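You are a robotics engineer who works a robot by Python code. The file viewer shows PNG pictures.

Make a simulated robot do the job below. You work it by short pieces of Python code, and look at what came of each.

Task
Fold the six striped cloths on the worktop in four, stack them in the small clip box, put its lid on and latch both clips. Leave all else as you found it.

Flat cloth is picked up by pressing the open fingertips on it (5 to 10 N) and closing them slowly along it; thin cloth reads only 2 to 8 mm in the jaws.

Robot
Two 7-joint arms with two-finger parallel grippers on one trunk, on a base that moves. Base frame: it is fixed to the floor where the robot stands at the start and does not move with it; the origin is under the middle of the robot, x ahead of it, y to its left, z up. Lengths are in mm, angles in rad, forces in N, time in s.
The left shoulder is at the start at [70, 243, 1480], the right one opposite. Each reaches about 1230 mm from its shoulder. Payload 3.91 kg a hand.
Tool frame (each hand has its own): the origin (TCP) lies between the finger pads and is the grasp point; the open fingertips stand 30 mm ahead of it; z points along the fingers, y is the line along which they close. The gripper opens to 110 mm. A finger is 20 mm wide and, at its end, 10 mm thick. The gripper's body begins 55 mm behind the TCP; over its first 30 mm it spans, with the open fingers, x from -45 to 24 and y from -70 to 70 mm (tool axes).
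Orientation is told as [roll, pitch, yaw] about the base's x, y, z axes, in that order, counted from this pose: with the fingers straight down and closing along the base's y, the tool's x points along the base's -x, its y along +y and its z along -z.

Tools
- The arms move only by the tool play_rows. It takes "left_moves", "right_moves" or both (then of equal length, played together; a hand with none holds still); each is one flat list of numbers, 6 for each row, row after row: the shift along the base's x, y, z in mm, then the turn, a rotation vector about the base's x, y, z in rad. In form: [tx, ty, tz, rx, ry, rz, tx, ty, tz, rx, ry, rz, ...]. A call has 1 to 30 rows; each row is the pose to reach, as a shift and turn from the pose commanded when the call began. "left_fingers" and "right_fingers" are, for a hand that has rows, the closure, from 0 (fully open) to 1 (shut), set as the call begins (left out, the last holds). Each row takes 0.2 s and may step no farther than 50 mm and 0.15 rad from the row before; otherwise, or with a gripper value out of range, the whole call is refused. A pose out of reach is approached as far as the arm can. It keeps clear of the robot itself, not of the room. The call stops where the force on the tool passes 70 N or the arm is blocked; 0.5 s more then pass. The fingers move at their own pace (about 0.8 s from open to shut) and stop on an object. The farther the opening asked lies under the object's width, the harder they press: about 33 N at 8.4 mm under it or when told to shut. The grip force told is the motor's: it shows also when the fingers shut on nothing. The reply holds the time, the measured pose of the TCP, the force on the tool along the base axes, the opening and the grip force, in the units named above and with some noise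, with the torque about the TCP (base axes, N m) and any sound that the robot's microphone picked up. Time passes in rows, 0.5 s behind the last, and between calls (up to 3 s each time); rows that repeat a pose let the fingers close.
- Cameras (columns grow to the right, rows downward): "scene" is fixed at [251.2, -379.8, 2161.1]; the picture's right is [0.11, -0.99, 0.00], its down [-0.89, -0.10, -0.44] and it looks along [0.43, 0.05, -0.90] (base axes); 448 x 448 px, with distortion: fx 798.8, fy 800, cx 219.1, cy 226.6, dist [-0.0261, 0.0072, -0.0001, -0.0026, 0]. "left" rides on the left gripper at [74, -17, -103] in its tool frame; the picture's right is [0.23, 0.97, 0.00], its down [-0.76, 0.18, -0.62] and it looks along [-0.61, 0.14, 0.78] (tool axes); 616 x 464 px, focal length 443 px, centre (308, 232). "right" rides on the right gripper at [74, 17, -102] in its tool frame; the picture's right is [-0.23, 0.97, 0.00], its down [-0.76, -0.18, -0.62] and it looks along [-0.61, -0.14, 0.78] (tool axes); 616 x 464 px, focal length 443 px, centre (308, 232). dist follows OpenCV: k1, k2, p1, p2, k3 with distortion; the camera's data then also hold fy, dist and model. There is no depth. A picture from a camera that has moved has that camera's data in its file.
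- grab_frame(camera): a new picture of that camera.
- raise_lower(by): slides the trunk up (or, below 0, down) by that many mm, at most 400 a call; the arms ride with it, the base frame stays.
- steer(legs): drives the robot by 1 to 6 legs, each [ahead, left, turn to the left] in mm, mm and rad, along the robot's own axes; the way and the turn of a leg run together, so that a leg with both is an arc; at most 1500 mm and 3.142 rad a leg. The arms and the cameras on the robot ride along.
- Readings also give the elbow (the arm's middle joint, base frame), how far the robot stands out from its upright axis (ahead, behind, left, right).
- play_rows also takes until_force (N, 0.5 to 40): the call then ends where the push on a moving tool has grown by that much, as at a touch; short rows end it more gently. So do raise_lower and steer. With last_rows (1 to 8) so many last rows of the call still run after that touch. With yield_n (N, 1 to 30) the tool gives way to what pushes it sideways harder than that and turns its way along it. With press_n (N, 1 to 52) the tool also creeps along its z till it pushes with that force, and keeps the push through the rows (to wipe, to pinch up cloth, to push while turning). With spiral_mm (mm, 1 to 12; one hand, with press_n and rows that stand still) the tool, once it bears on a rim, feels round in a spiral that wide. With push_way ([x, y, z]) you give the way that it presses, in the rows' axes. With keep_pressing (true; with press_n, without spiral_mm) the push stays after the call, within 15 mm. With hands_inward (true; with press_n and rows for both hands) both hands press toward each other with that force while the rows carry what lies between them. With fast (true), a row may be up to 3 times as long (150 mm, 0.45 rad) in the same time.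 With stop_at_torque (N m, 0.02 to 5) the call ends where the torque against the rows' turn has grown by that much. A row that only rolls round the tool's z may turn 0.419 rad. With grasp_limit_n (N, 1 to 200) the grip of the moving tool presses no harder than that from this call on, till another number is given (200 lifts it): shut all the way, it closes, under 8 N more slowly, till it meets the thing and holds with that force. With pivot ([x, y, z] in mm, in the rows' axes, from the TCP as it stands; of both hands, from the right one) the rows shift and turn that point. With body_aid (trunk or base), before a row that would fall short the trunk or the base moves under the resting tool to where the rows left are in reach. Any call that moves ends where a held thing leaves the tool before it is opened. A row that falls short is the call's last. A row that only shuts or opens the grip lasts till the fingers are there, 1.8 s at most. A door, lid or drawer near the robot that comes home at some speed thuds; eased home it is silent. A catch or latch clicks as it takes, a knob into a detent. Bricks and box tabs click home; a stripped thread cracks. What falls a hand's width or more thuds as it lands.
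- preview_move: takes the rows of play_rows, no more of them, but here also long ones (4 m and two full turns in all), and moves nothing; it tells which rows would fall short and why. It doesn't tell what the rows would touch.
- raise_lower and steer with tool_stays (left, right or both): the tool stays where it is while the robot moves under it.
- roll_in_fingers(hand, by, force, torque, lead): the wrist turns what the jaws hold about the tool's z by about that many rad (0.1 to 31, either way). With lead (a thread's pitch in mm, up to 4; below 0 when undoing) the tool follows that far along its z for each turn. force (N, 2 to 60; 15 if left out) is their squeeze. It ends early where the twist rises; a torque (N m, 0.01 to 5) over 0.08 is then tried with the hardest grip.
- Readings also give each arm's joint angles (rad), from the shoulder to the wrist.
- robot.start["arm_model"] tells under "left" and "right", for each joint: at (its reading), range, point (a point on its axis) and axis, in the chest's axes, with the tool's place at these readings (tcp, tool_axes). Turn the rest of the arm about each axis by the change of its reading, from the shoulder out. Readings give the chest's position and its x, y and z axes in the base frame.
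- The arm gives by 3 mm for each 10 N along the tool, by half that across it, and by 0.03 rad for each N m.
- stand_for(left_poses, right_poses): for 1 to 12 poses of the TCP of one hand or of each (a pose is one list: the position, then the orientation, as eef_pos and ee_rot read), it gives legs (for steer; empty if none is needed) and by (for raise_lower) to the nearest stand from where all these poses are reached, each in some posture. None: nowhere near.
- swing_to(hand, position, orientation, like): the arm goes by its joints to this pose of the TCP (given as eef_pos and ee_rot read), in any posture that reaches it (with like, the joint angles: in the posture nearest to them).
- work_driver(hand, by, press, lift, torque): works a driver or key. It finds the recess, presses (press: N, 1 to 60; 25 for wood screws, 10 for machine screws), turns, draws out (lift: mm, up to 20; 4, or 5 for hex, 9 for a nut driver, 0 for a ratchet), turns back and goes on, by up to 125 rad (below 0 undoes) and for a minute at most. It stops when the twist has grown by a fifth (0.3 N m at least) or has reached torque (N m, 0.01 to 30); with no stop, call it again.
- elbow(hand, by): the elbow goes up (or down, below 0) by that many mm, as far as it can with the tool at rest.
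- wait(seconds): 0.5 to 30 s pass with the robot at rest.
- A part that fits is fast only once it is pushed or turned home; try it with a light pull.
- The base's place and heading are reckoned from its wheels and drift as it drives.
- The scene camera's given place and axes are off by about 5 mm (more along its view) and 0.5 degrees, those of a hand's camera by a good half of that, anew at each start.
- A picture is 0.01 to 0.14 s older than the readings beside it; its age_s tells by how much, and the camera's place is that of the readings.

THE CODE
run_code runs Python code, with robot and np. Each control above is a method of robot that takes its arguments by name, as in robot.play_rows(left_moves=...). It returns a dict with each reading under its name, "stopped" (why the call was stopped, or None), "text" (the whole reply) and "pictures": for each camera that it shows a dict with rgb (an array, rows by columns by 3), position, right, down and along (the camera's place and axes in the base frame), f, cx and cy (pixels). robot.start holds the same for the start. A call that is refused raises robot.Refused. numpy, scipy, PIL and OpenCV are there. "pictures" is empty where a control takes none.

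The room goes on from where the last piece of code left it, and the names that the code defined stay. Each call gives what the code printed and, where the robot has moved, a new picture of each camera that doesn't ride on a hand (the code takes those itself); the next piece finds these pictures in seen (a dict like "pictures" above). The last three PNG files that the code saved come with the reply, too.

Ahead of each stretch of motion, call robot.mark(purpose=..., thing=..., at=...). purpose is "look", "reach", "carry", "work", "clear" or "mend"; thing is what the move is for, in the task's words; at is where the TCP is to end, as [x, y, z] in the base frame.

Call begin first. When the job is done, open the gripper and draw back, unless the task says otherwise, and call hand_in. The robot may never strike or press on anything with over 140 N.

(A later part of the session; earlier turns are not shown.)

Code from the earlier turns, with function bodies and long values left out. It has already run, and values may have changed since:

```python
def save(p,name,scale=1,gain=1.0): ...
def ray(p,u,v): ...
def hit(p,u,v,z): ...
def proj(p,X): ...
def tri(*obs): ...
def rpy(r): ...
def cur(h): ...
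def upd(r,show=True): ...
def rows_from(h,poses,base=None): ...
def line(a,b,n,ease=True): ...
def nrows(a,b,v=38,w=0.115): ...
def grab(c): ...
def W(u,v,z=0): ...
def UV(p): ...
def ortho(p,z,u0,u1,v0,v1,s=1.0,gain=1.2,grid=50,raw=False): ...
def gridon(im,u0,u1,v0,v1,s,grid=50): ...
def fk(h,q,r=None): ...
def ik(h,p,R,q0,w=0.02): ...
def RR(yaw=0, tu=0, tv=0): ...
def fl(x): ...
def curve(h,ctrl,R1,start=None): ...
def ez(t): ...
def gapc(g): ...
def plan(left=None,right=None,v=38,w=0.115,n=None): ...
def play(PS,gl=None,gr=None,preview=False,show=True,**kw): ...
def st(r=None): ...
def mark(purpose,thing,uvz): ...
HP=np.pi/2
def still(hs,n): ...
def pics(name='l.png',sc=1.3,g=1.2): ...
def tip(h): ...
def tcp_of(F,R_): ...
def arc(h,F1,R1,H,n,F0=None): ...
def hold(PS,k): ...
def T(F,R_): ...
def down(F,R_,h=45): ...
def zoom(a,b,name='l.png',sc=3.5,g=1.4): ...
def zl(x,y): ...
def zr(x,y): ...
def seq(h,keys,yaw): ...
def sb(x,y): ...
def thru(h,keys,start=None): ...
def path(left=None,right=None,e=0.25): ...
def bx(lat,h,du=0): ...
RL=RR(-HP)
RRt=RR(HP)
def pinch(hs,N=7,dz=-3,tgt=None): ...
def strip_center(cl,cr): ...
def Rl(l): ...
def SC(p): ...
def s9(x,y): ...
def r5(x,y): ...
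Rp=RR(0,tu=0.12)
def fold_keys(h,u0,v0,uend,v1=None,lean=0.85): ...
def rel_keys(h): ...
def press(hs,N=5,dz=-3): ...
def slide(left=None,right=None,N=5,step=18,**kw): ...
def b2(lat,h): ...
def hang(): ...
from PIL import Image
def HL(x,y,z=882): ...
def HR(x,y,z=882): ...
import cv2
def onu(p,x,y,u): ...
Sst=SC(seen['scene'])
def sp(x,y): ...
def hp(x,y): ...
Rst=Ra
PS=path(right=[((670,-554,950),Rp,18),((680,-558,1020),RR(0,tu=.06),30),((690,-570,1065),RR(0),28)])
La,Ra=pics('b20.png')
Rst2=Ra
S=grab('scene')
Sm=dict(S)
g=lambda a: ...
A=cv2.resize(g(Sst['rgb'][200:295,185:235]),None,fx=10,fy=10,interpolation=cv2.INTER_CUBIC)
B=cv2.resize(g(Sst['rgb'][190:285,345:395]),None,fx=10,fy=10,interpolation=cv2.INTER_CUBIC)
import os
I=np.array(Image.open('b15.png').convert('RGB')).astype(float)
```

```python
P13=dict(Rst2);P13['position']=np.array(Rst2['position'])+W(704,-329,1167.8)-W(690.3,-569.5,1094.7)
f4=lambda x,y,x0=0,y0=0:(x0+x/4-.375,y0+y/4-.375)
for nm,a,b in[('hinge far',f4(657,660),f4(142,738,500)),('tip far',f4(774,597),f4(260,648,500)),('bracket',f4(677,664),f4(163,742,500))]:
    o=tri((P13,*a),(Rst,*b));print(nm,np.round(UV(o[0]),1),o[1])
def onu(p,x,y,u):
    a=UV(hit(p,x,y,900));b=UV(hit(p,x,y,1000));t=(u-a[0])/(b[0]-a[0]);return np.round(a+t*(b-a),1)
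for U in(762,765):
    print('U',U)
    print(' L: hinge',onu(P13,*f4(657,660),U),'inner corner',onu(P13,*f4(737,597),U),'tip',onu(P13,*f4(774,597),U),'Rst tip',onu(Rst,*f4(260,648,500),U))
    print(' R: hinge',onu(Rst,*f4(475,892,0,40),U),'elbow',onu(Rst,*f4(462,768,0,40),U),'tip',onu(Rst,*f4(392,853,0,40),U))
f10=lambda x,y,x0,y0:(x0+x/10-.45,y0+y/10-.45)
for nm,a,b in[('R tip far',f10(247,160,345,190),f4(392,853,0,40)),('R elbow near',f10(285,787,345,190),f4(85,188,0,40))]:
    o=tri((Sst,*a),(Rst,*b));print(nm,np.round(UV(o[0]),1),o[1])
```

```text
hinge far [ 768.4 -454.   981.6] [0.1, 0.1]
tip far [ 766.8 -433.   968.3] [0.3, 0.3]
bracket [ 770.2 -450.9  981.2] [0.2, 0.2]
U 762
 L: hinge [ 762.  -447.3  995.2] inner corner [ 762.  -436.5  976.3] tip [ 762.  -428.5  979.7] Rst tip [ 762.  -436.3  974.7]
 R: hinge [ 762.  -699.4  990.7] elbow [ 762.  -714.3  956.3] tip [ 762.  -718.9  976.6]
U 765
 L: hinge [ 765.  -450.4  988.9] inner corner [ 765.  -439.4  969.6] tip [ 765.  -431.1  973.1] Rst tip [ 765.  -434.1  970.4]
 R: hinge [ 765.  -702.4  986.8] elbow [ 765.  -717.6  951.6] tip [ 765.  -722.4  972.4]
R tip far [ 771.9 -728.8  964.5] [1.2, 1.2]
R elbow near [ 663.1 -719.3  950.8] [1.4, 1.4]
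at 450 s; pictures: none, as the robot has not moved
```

```python
def pv(left=None,right=None):
    PS={}
    for h,k in(('left',left),('right',right)):
        if k is not None: PS[h]=[(tcp_of(np.array(F,float),R_),R_) for F,R_ in k]
    return play(PS,preview=True)
print(robot.start['arm_model']['left'].keys() if hasattr(robot.start['arm_model']['left'],'keys') else type(robot.start['arm_model']['left']))
pv(right=[((800,-585,1060),RR(.7)),((950,-592,960),RRt),((958,-592,884),RRt)])
pv(left=[((700,-250,1060),RL),((711,-490,1040),RL),((711,-490,975),RL)],right=[((800,-585,1060),RR(.7)),((950,-592,960),RRt),((958,-592,884),RRt)])
pv(left=[((700,-250,1060),RL),((711,-495,1040),RR(-HP,tv=.2)),((711,-490,975),RR(-HP,tv=.2))],right=[((800,-585,1060),RR(.7)),((950,-592,960),RRt),((958,-592,884),RRt)])
for tu in(-1.15,-1.25):
    pv(left=[((690,-150,1020),RL),((650,-280,960),RR(-HP,tu=tu*.6)),((668,-302,933),RR(-HP,tu=tu))],right=[((660,-570,1060),RRt),((650,-600,980),RR(HP,tu=tu*.6)),((668,-576,933),RR(HP,tu=tu))])
```

```text
dict_keys(['at', 'range', 'point', 'axis', 'slides', 'tcp', 'tool_axes'])
every row is in reach
left hand would fall short: row 2, 3 (row 2: the arm would meet the robot's body; short by 171.0 mm and 0.0 rad; no clear posture reaches the last pose from here; it does with the base 0.0 mm ahead and -200.0 to the left; with body_aid the robot looks for a place from which the rows are in reach)
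left hand would fall short: row 2, 3 (row 2: the arm would meet the robot's body; short by 160.0 mm and 0.14 rad; no clear posture reaches the last pose from here; it does with the base 0.0 mm ahead and -200.0 to the left; with body_aid the robot looks for a place from which the rows are in reach)
left hand would fall short: row 2, 3 (row 2: the arm would meet the robot's body; short by 3.0 mm and 0.017 rad; no clear posture reaches the last pose from here; it does with the base -71.0 mm ahead and -71.0 to the left; it does with the tool turned by [-0.105, -0.017, -0.244] rad about the base axes; with body_aid the robot looks for a place from which the rows are in reach)
left hand would fall short: row 2, 3 (row 2: the arm would meet the robot's body; short by 7.0 mm and 0.035 rad; no clear posture reaches the last pose from here; it does with the base -71.0 mm ahead and -71.0 to the left; it does with the tool turned by [-0.157, -0.035, -0.489] rad about the base axes; with body_aid the robot looks for a place from which the rows are in reach)
at 450 s; pictures: scene
```

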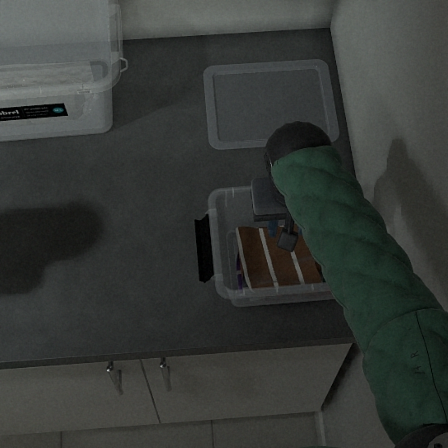

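```python
mark('carry','small clip box',T((711,-280,977),RRt))
PS=path(right=[((705,-530,1045),RR(HP*.75),24),((711,-506,1005),RRt,18),((711,-497,980),RRt,14),((711,-474,977),RRt,9),((711,-430,977),RRt,18),((711,-280,977),RRt,24)])
print(len(PS['right']))
t=play(PS,preview=True)
if 'every row' in t:
    r=play(PS,gr=70)
La,Ra=pics('x0.png')
```

```text
28
every row is in reach
t=456.2 stop=None
  left uvz [ 690.7   21.1 1050.4] rot [-0.003, 0.002, -1.574] F [0.1 0.3 0.6] gap 16.4 gf 0.0 elb [ 666.  521. 1177.]
  right uvz [ 710.6 -279.1 1007.6] rot [0.005, 0.0, 1.569] F [-0.  -0.2  0.3] gap 69.6 gf 0.1 elb [ 339. -580. 1361.]
at 456 s; pictures: scene, x0.png
```

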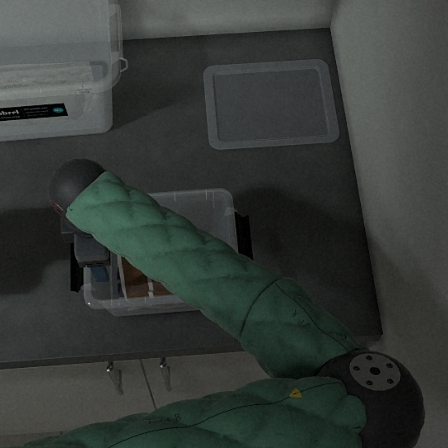

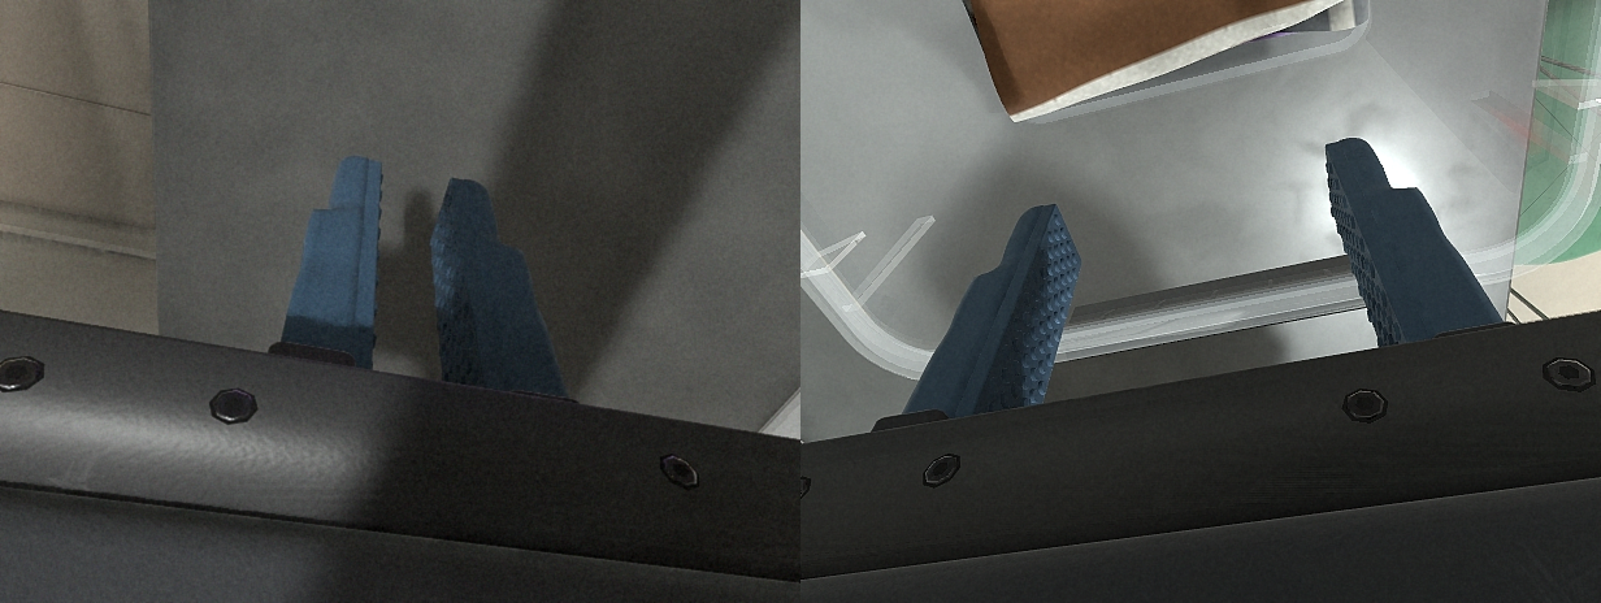

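```python
Rtow=Ra
mark('reach','lid',T((952,-592,945),RRt))
PS=path(right=[((711,-290,990),RRt,12),((718,-310,1035),RRt,24),((830,-470,1050),RRt,42),((935,-582,990),RRt,36),((952,-592,945),RRt,22)])
n=len(PS['right']);print(n)
RLw=RR(-HP,tv=.25)
PL=plan(left=([(695,-20,1095),T((700,-150,1070),RLw)],RLw),n=9)['left']
PS['left']=[cur('left')]*(n-9)+PL
t=play(PS,preview=True)
if 'every row' in t:
    r=play(PS,gr=52,gl=0)
La,Ra=pics('x1.png')
S=grab('scene');Sm=dict(S);Sm['rgb']=np.mean([grab('scene')['rgb'].astype(float) for _ in range(5)],0).astype(np.uint8)
save(ortho(SC(Sm),997,590,830,-550,-210,3.6,2.0,grid=20),'x1s.png')
```

```text
18
every row is in reach
t=460.4 stop=None
  left uvz [ 699.6 -142.6 1099. ] rot [0.002, -0.251, -1.574] F [0.2 0.3 0.7] gap 0.0 gf 25.8 elb [ 673.  398. 1171.]
  right uvz [ 952.  -592.3  974.3] rot [-0.002, -0.004, 1.574] F [0.  0.1 0.2] gap 52.4 gf 0.0 elb [ 461. -520. 1304.]
at 460 s; pictures: scene, x1.png, x1s.png
```

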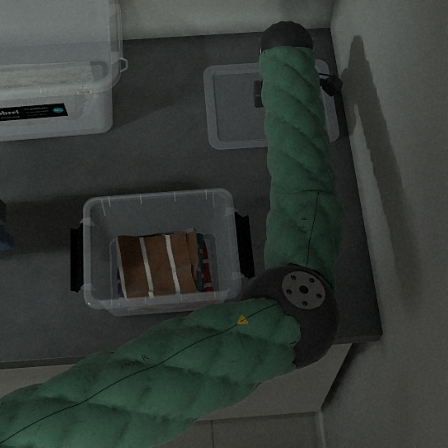

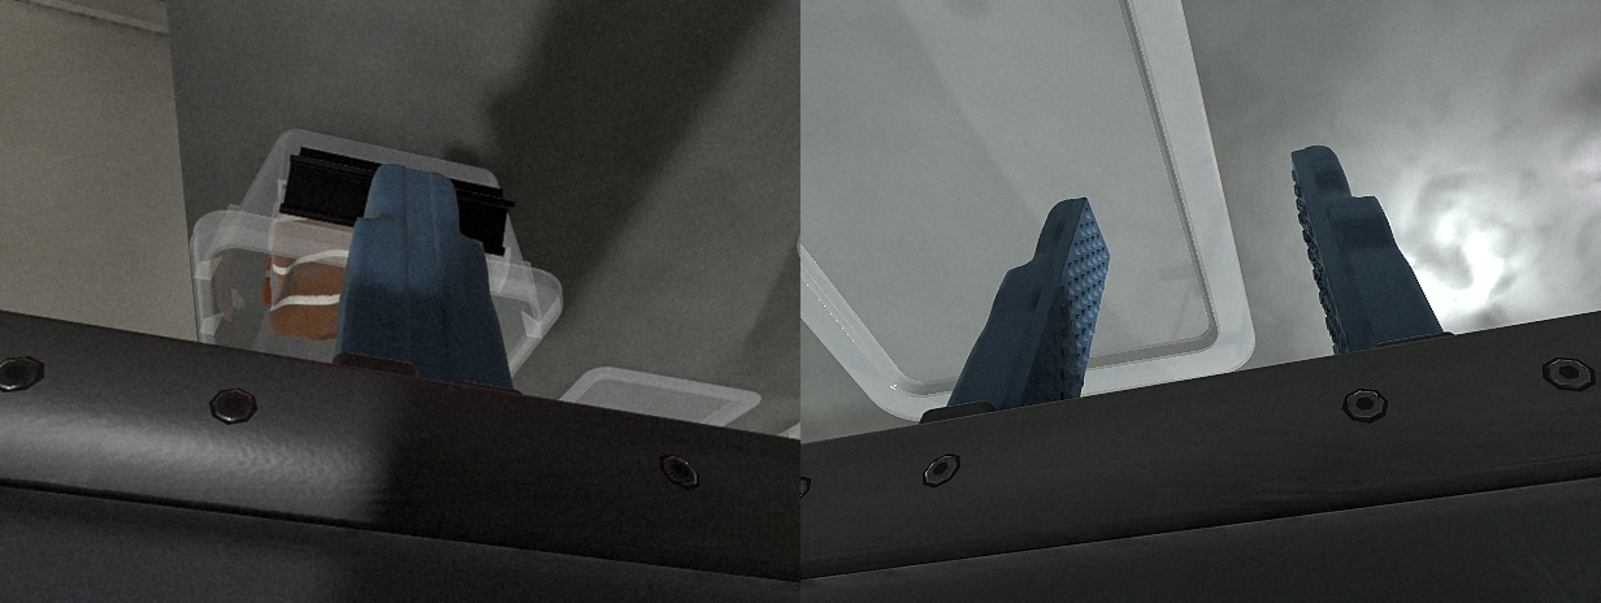

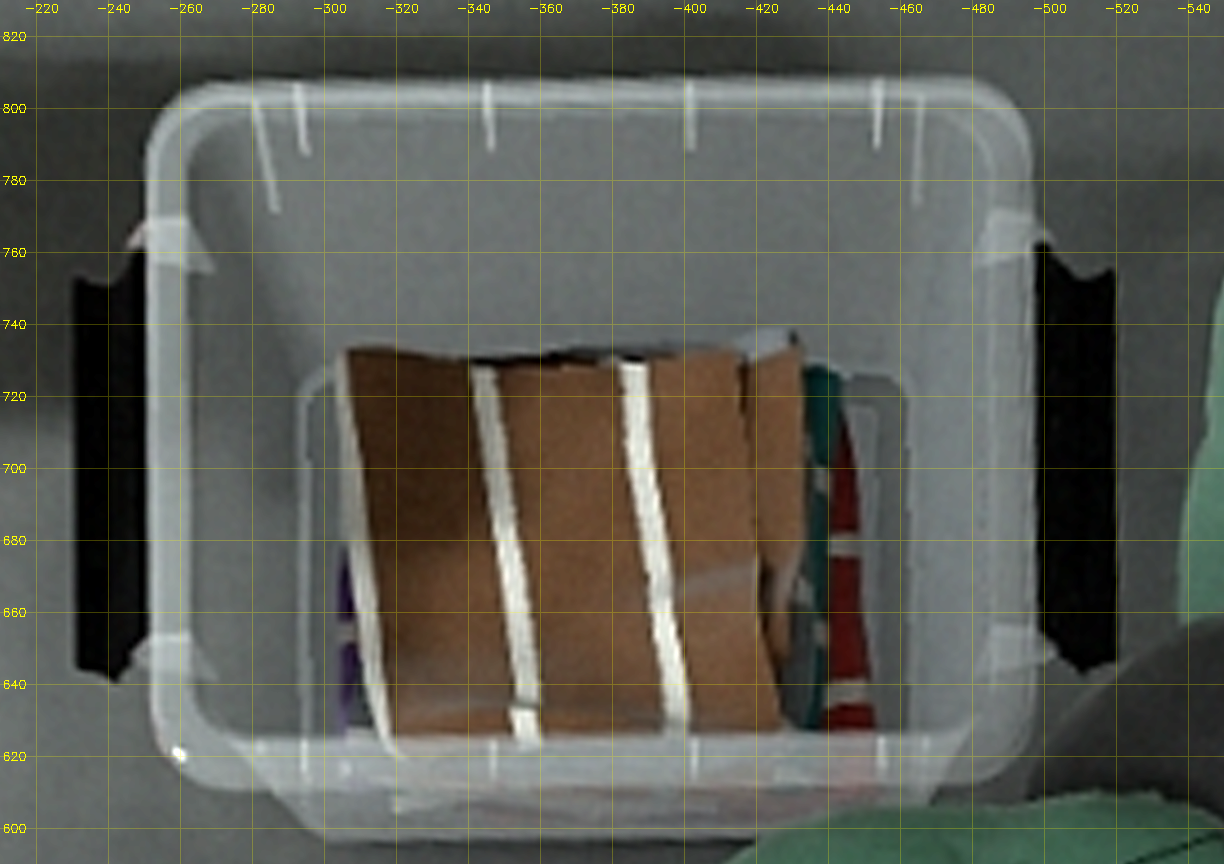

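```python
Rlid=Ra;Lclip=La
save(ortho(Ra,888,920,1170,-680,-440,4,1.3,grid=10),'x2o.png')
save(np.clip((Ra['rgb'][130:330,200:400].astype(float)-70)*2.6,0,255).astype(np.uint8),'x2z.png',5)
save(np.clip((La['rgb'][80:290,130:450]/255.)**0.6*330,0,255).astype(np.uint8),'x2l.png',4.5)
```

```text
at 460 s; pictures: x2o.png, x2z.png, x2l.png
```

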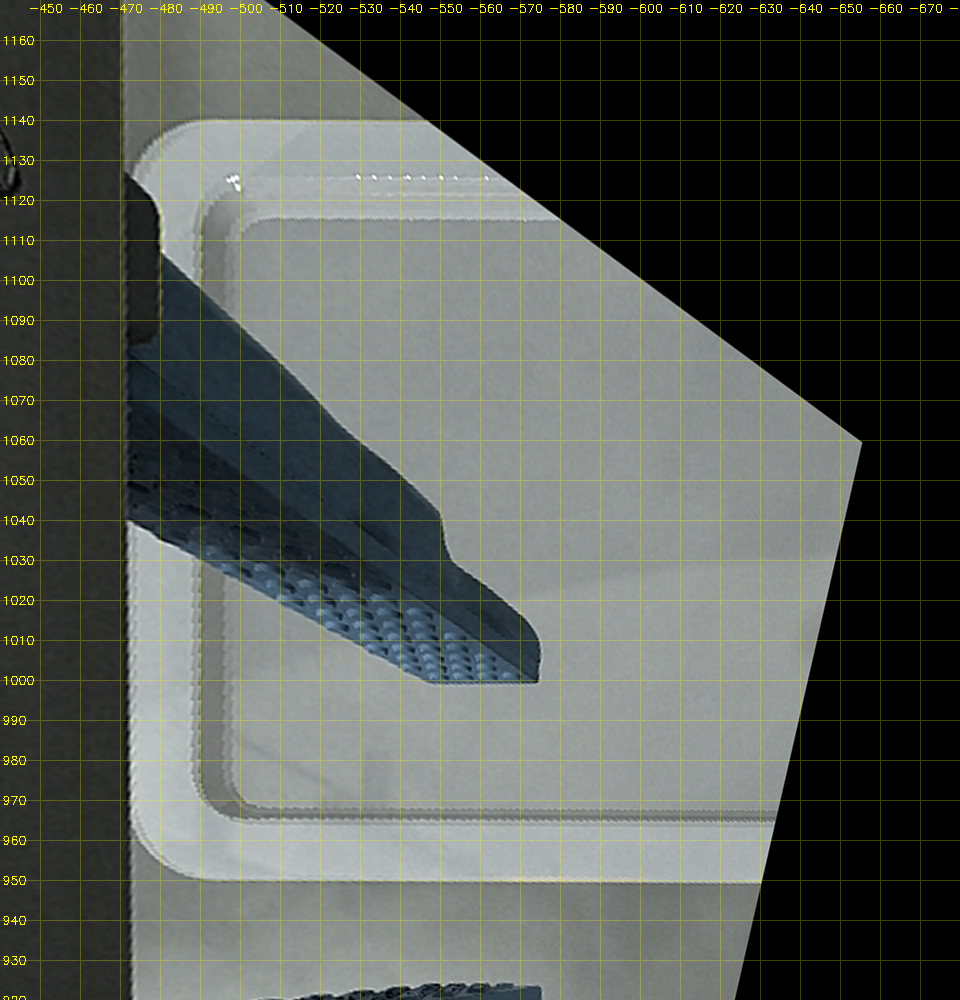

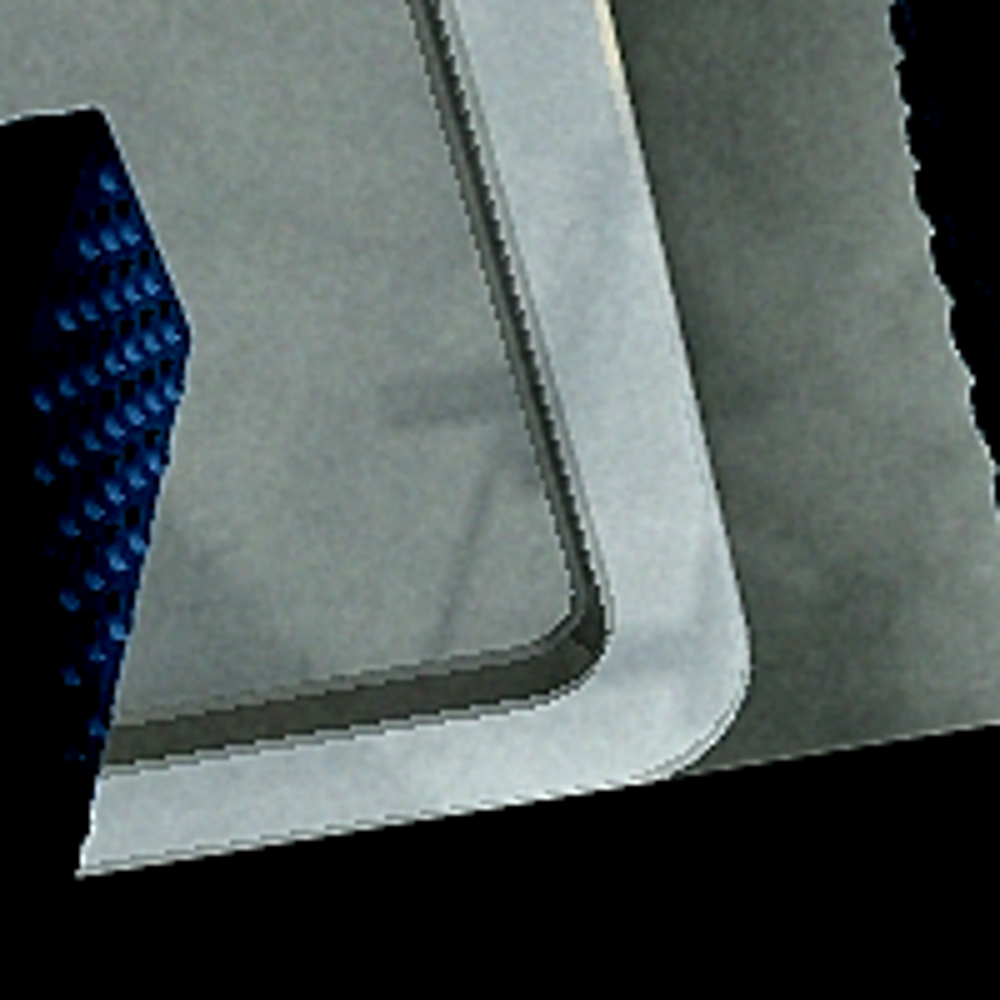

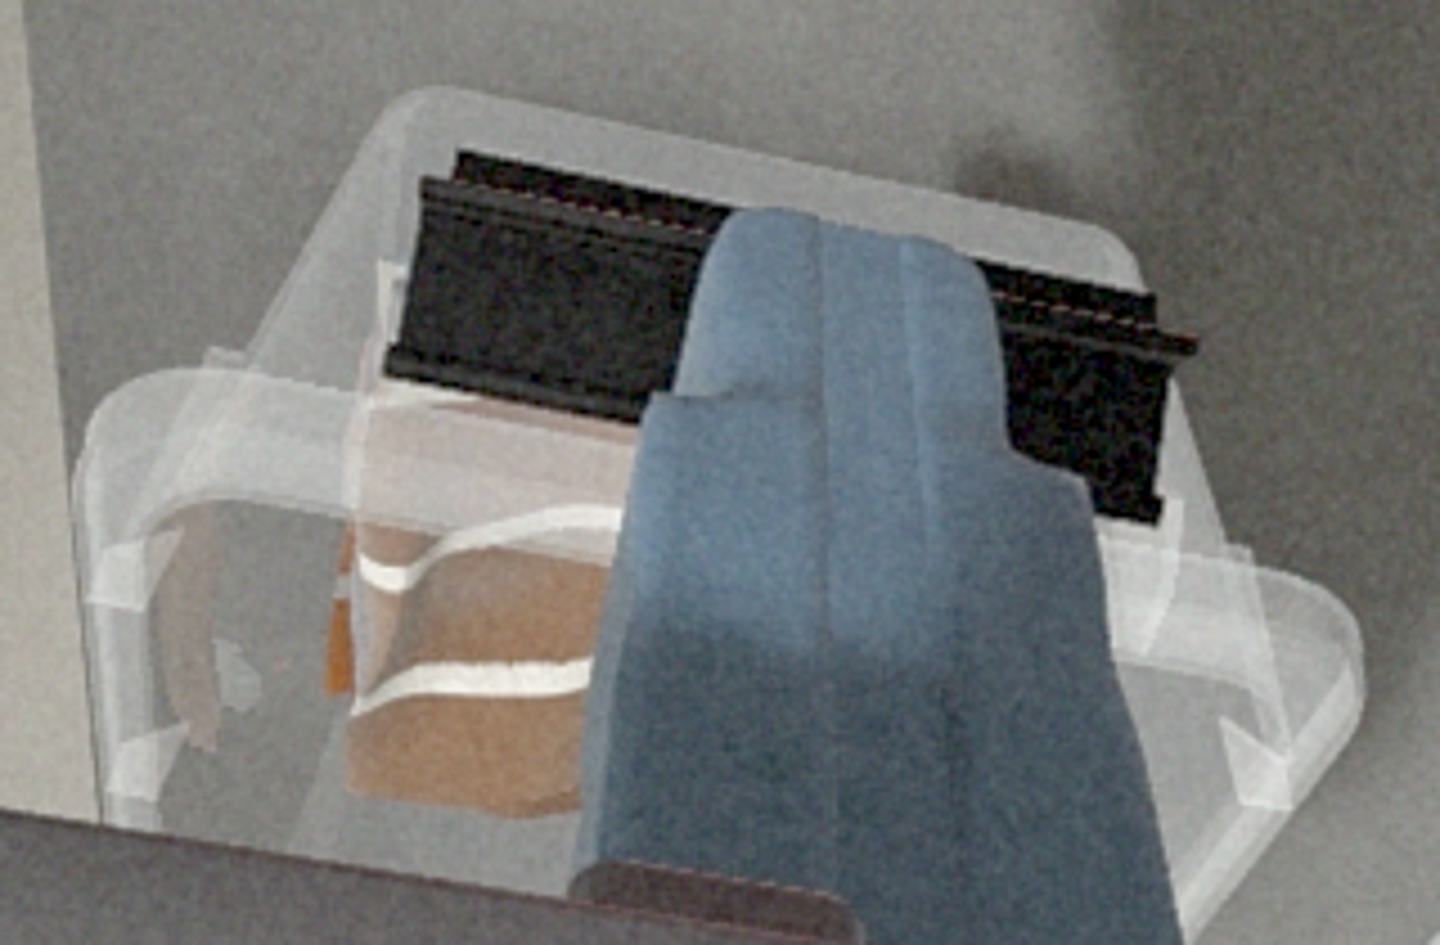

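```python
mark('reach','lid',T((959,-594,883),RRt))
PS=path(right=[((958.5,-594,915),RRt,18),((959,-594,895),RRt,12)])
play(PS,gr=40)
PS={'right':[(W(959,-594,z),RRt) for z in(921,917,914,911,909)]}
r=play(PS,until_force=2.5)
La,Ra=pics('x3.png')
```

```text
t=461.7 stop=None
  left uvz [ 699.8 -143.  1099.1] rot [0.002, -0.251, -1.574] F [-0.   0.3  0.6] gap 0.0 gf 25.6 elb [ 673.  398. 1172.]
  right uvz [ 958.8 -594.6  924.7] rot [0.0, 0.003, 1.576] F [0.  0.2 0.5] gap 40.4 gf 0.1 elb [ 481. -500. 1284.]
t=463.2 stop=stopped in row 5 (right hand): the force on the tool changed by as much as was asked; the commanded pose now lies on the row's line, as far along as the tool got
  left uvz [ 700.1 -143.3 1098.8] rot [-0.0, -0.25, -1.574] F [0.1 0.3 0.8] gap 0.0 gf 25.5 elb [ 674.  398. 1172.]
  right uvz [ 959.2 -594.   913.2] rot [0.0, 0.002, 1.567] F [-0.3  0.1  0.8] gap 40.4 gf 0.0 elb [ 484. -496. 1278.]
at 463 s; pictures: scene, x3.png
```

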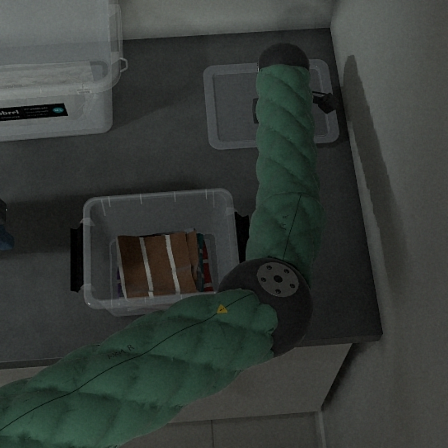

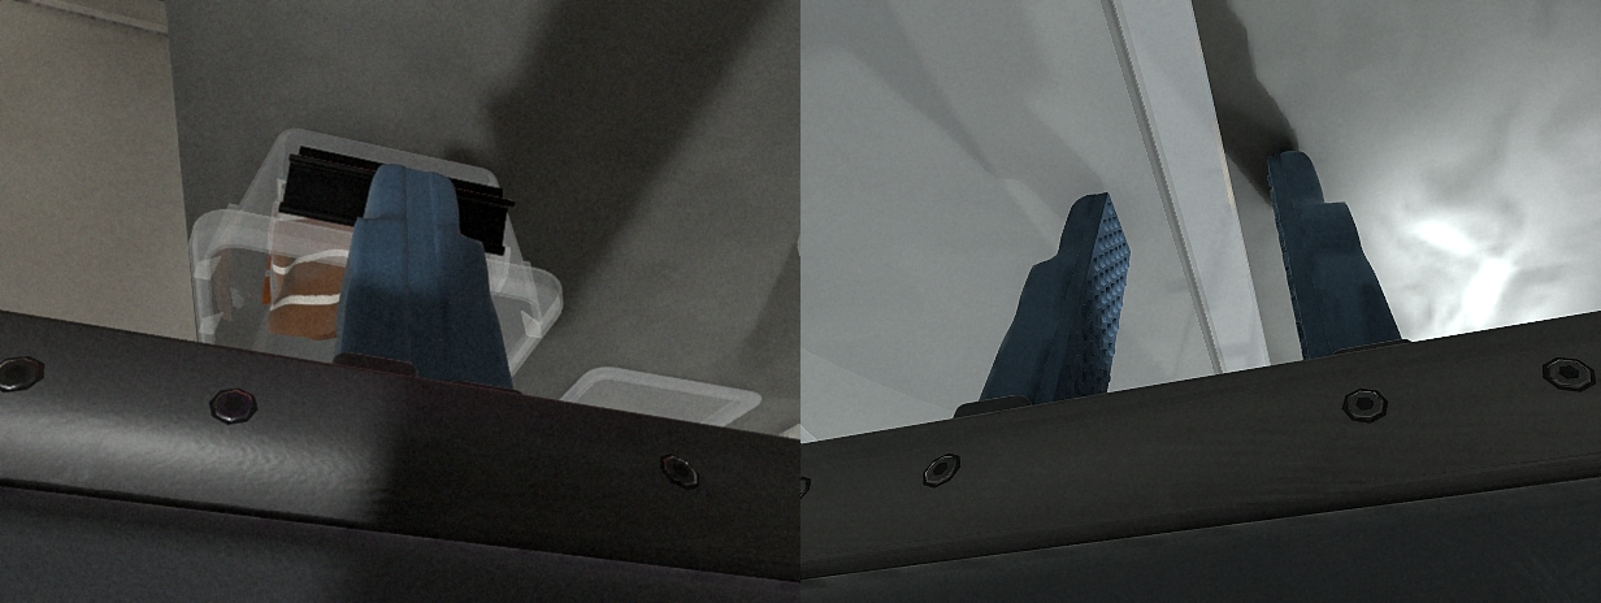

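```python
r=play(still(('right',),3),gr=0,grasp_limit_n=25)
La,Ra=pics('x4.png')
Rg0=Ra
```

```text
t=464.8 stop=None
  left uvz [ 699.8 -142.9 1099.2] rot [0.002, -0.251, -1.574] F [0.1 0.4 0.8] gap 0.0 gf 25.2 elb [ 673.  398. 1172.]
  right uvz [ 959.1 -593.9  913.3] rot [-0.004, 0.0, 1.567] F [ 0.4 -0.1  1. ] gap 17.2 gf 22.8 elb [ 484. -496. 1278.]
at 465 s; pictures: scene, x4.png
```

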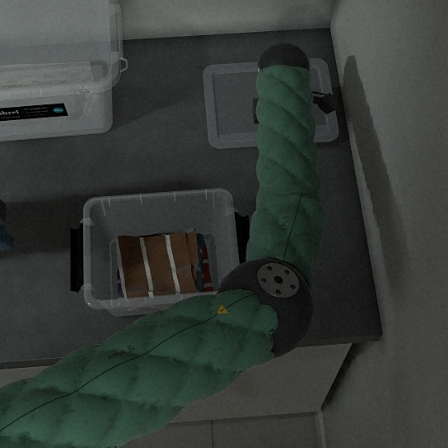

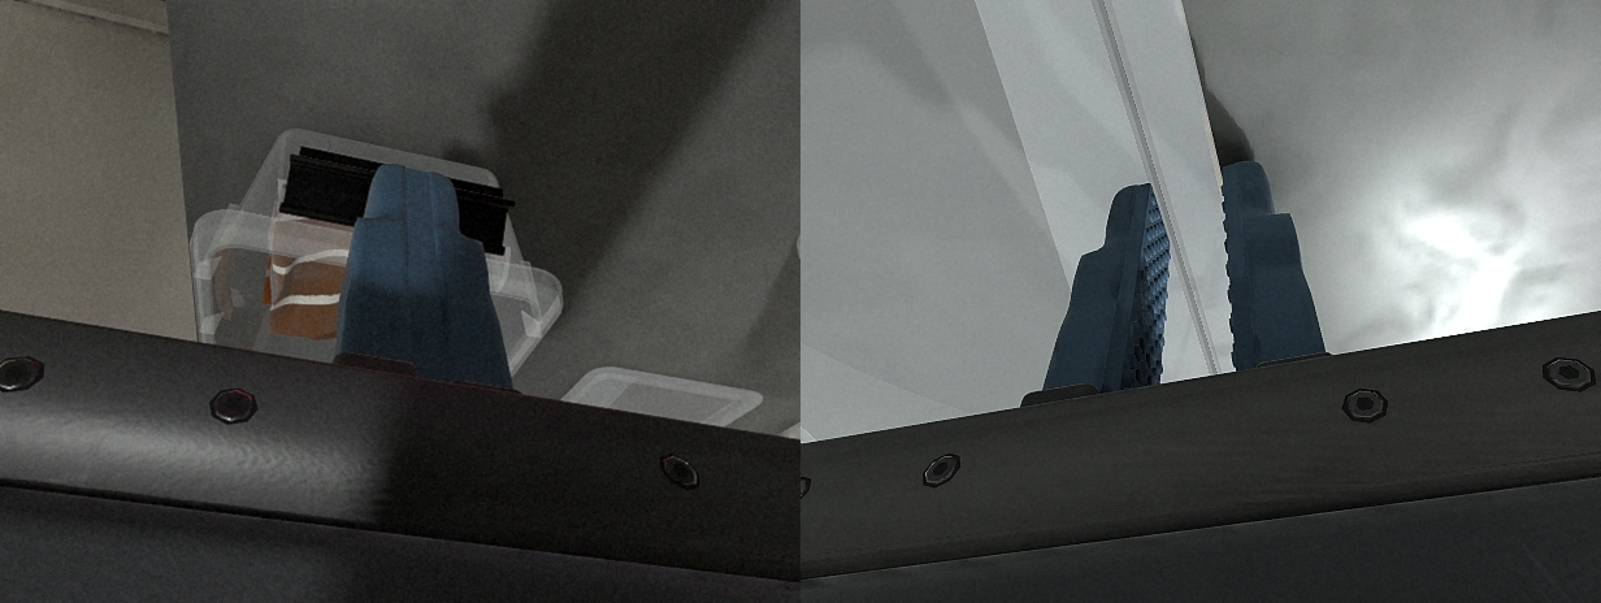

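```python
mark('carry','lid',(622,-376,1050))
PS={'right':[(W(959-a,-594+b,z),RRt) for a,b,z in((0,0,917),(0,1,927),(1,3,938),(2,5,945))]}
r=play(PS)
La,Ra=pics('x5.png')
S=grab('scene');Sm=dict(S);Sm['rgb']=np.mean([grab('scene')['rgb'].astype(float) for _ in range(4)],0).astype(np.uint8)
save(ortho(SC(Sm),920,920,1170,-750,-440,3.2,2.2,grid=20),'x5s.png')
print(r['right_ft_torque'])
```

```text
t=466.8 stop=None
  left uvz [ 699.8 -142.9 1099.1] rot [0.002, -0.251, -1.574] F [0.2 0.4 0.8] gap 0.0 gf 25.6 elb [ 673.  398. 1172.]
  right uvz [ 956.4 -588.8  945.2] rot [0.002, -0.002, 1.567] F [ 0.   0.1 -0.3] gap 16.8 gf 21.1 elb [ 473. -509. 1292.]
[-0.04, 0.06, 0.0]
at 467 s; pictures: scene, x5.png, x5s.png
```

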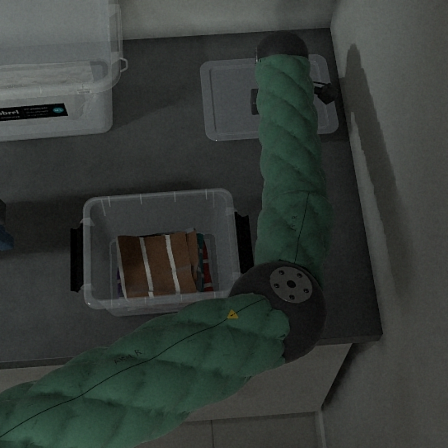

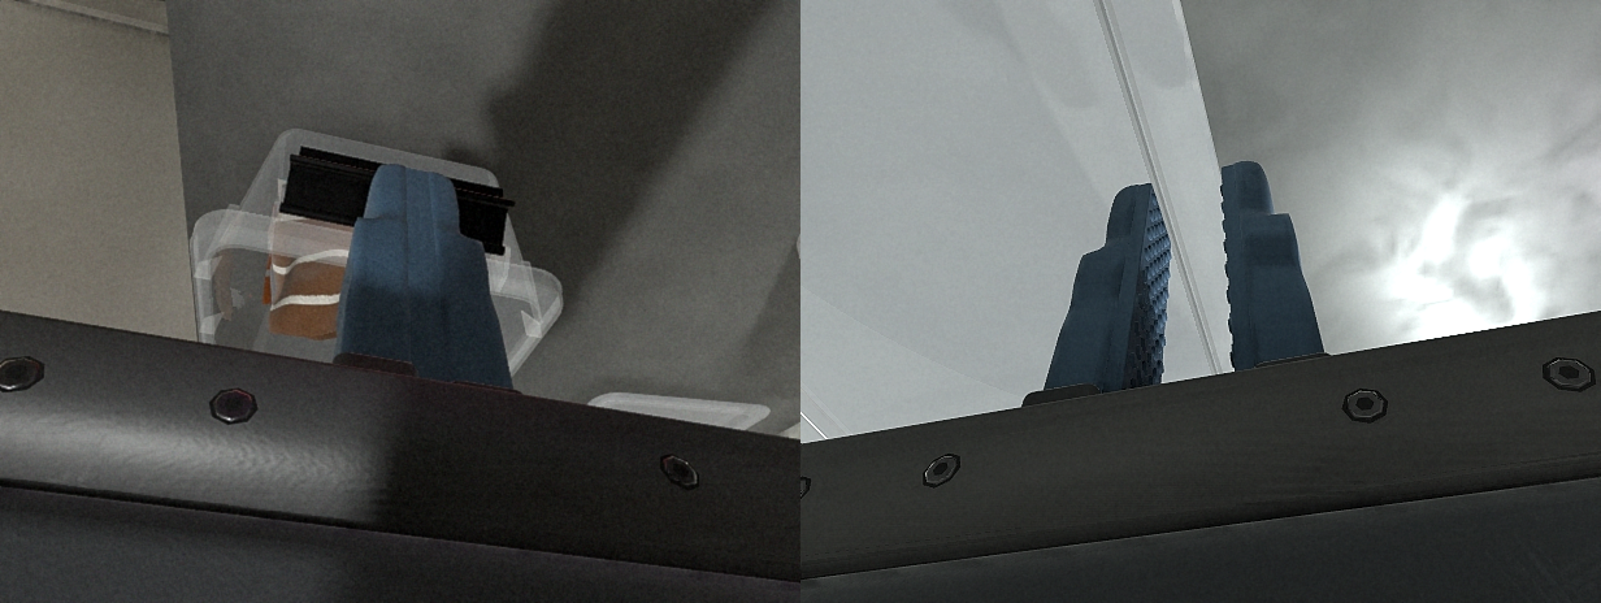

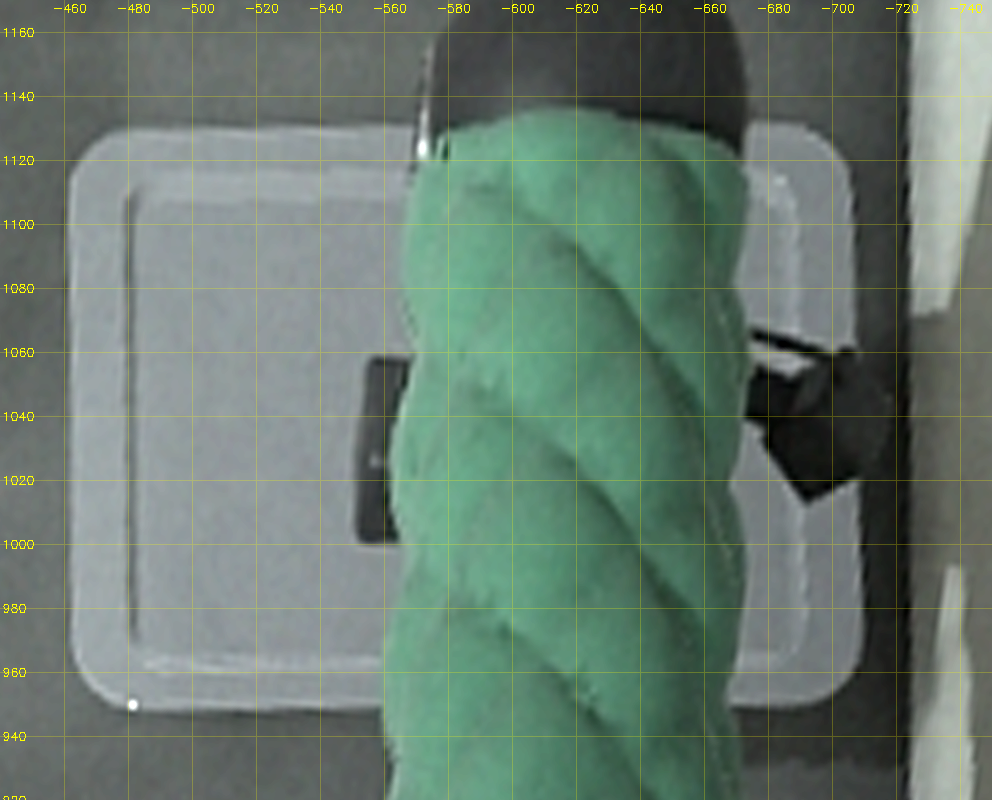

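```python
def faredge(P):
    o=np.array(ortho(SC(P),920,1100,1160,-540,-500,4,1.0,raw=True)).astype(float)[...,:3].mean((1,2))
    g=np.gradient(cv2.GaussianBlur(o[:,None],(0,0),3)[:,0]);i=np.argmax(g);return 1160-i/4
print(faredge(Sm),faredge(seen['scene']))
for k in range(3):
    P=grab('scene');Q=grab('right');print(faredge(P),np.abs(Q['rgb'].astype(float)-Ra['rgb']).mean())
print(UV(hit(La,770/1.3,411/1.3,903)),UV(hit(La,588/1.3,400/1.3,920)))
```

```text
1130.25 1130.25
1130.25 2.491971749514853
1130.25 1.7772790248544559
1130.25 1.7622359680549335
[1131.5 -468.7  903. ] [ 941.3 -474.9  920. ]
at 467 s; pictures: none, as the robot has not moved
```

```python
RLid=RR(HP,tu=-.09)
mark('carry','lid',T((620,-377,1020),RLid))
PS=path(right=[((945,-575,975),RR(HP,tu=-.04),20),((880,-520,1038),RR(HP,tu=-.08),28),((700,-405,1046),RLid,32),((620,-377,1020),RLid,20)])
print(len(PS['right']))
r=play(PS)
La,Ra=pics('x6.png')
S=grab('scene');Sm2=dict(S);Sm2['rgb']=np.mean([grab('scene')['rgb'].astype(float) for _ in range(4)],0).astype(np.uint8)
save(ortho(SC(Sm2),1024,580,830,-550,-210,3.4,2.0,grid=20),'x6s.png')
save(np.clip((La['rgb'][80:330,110:480]/255.)**0.7*330,0,255).astype(np.uint8),'x6l.png',4)
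```

```text
19
t=471.7 stop=None
  left uvz [ 699.6 -142.9 1099.2] rot [0.002, -0.251, -1.574] F [0.1 0.4 0.8] gap 0.0 gf 26.0 elb [ 674.  398. 1172.]
  right uvz [ 617.4 -376.4 1050.1] rot [-0.089, -0.002, 1.574] F [-0.  -0.1 -0.3] gap 16.8 gf 21.7 elb [ 233. -606. 1503.]
at 472 s; pictures: scene, x6.png, x6s.png, x6l.png
```

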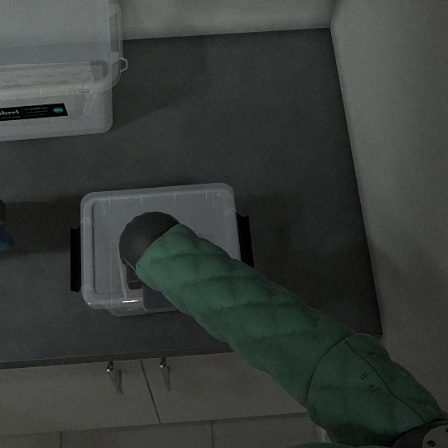

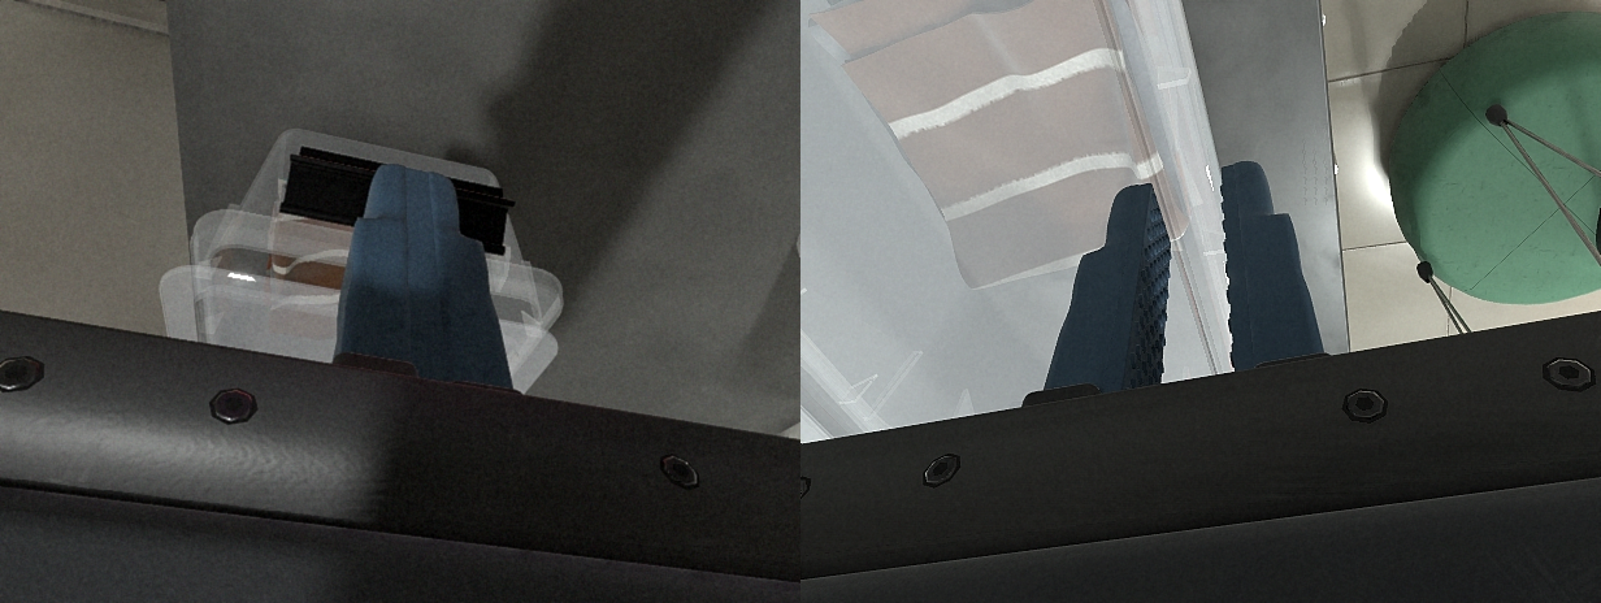

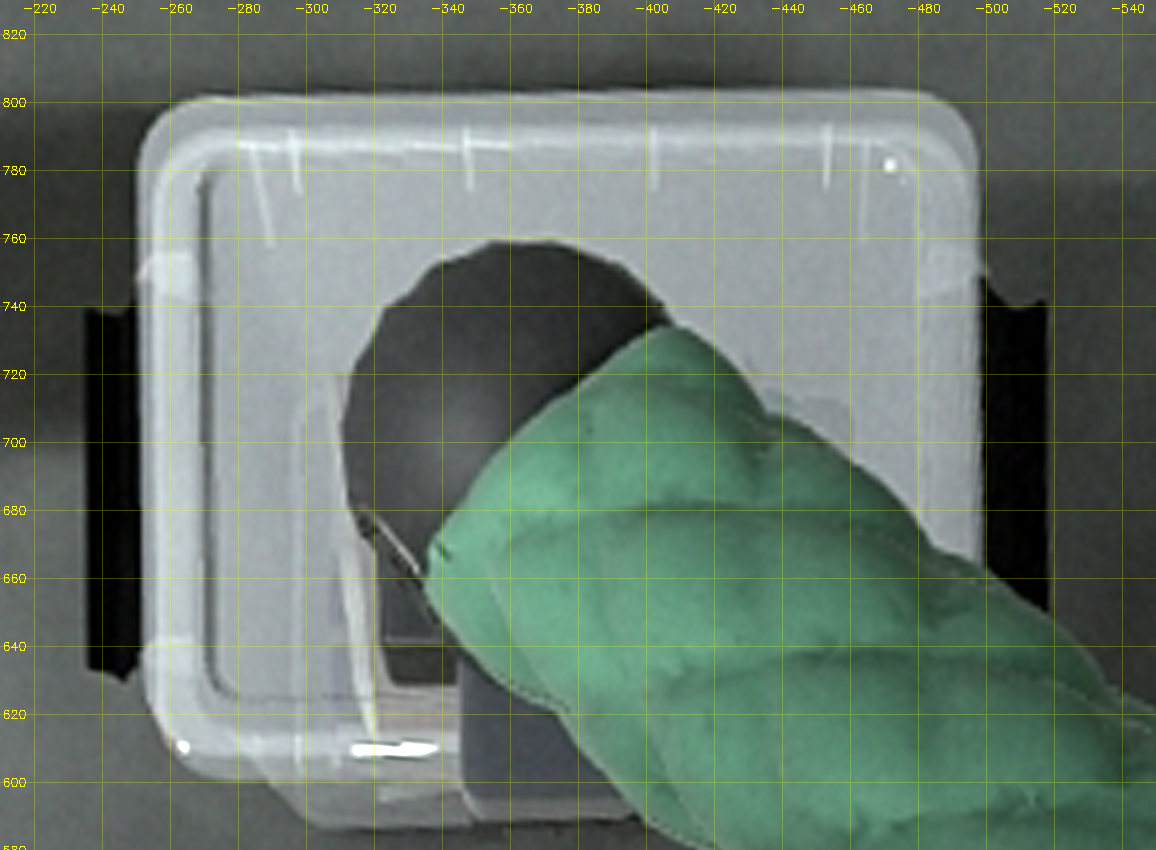

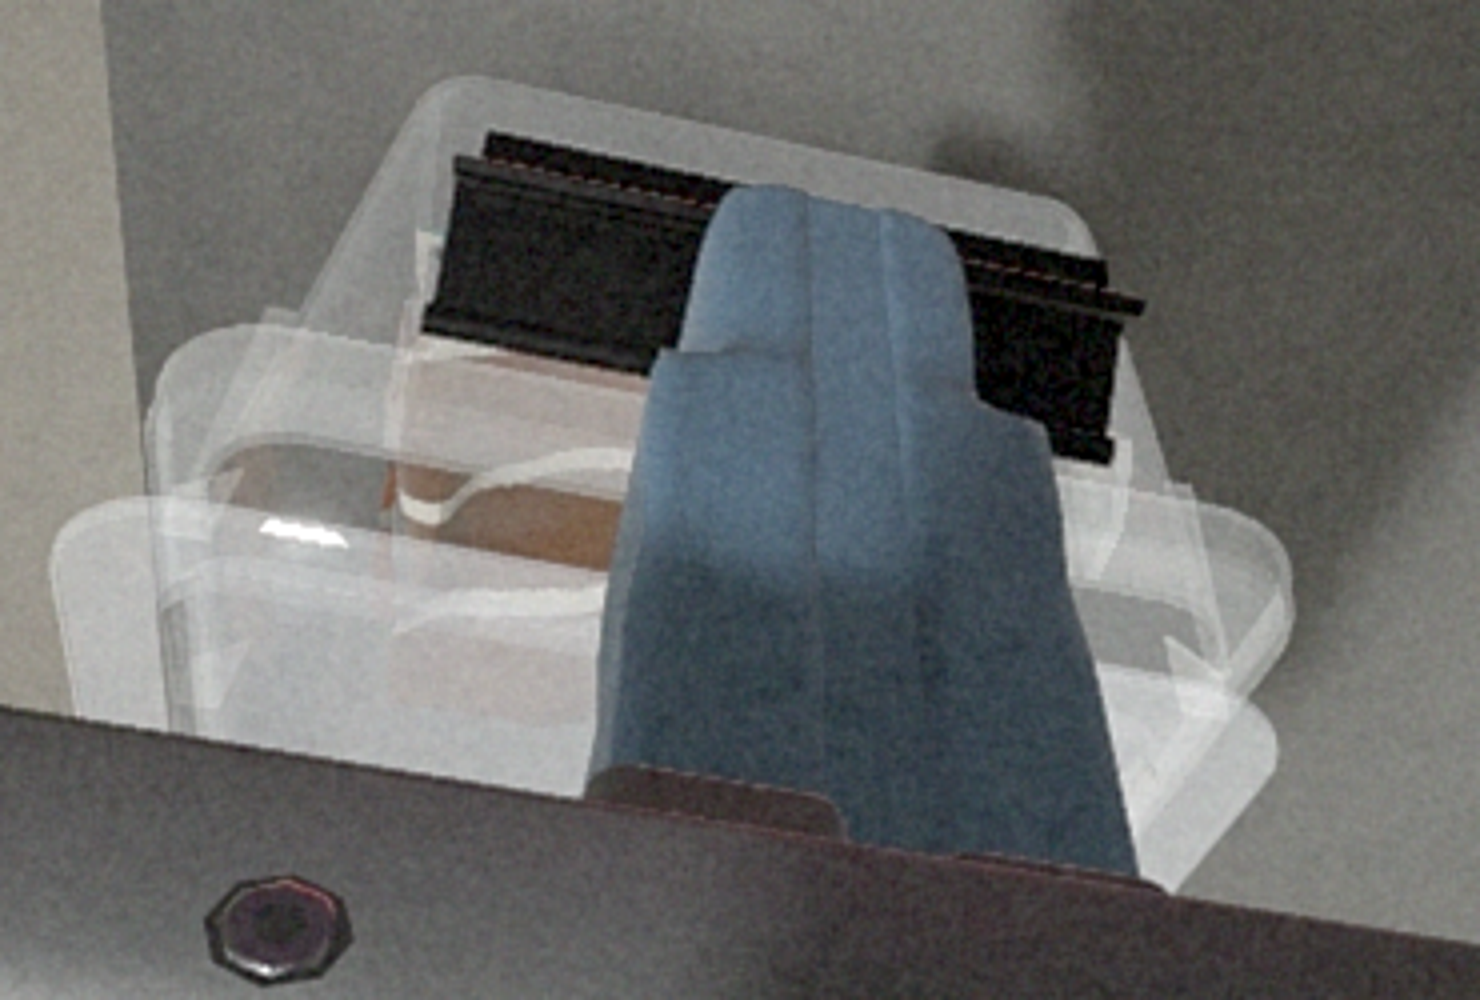

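```python
A=np.array(ortho(La,997,590,830,-330,-230,4,2.2,grid=10));B=np.array(ortho(La,1025,590,830,-330,-230,4,2.2,grid=10))
C=np.array(ortho(Ra,997,590,830,-420,-280,4,1.2,grid=10))
save(np.hstack([A,B,C]),'x7.png')
save(np.clip((Ra['rgb'][0:290,230:380].astype(float)-90)*2.2,0,255).astype(np.uint8),'x7z.png',4)
```

```text
at 472 s; pictures: x7.png, x7z.png
```

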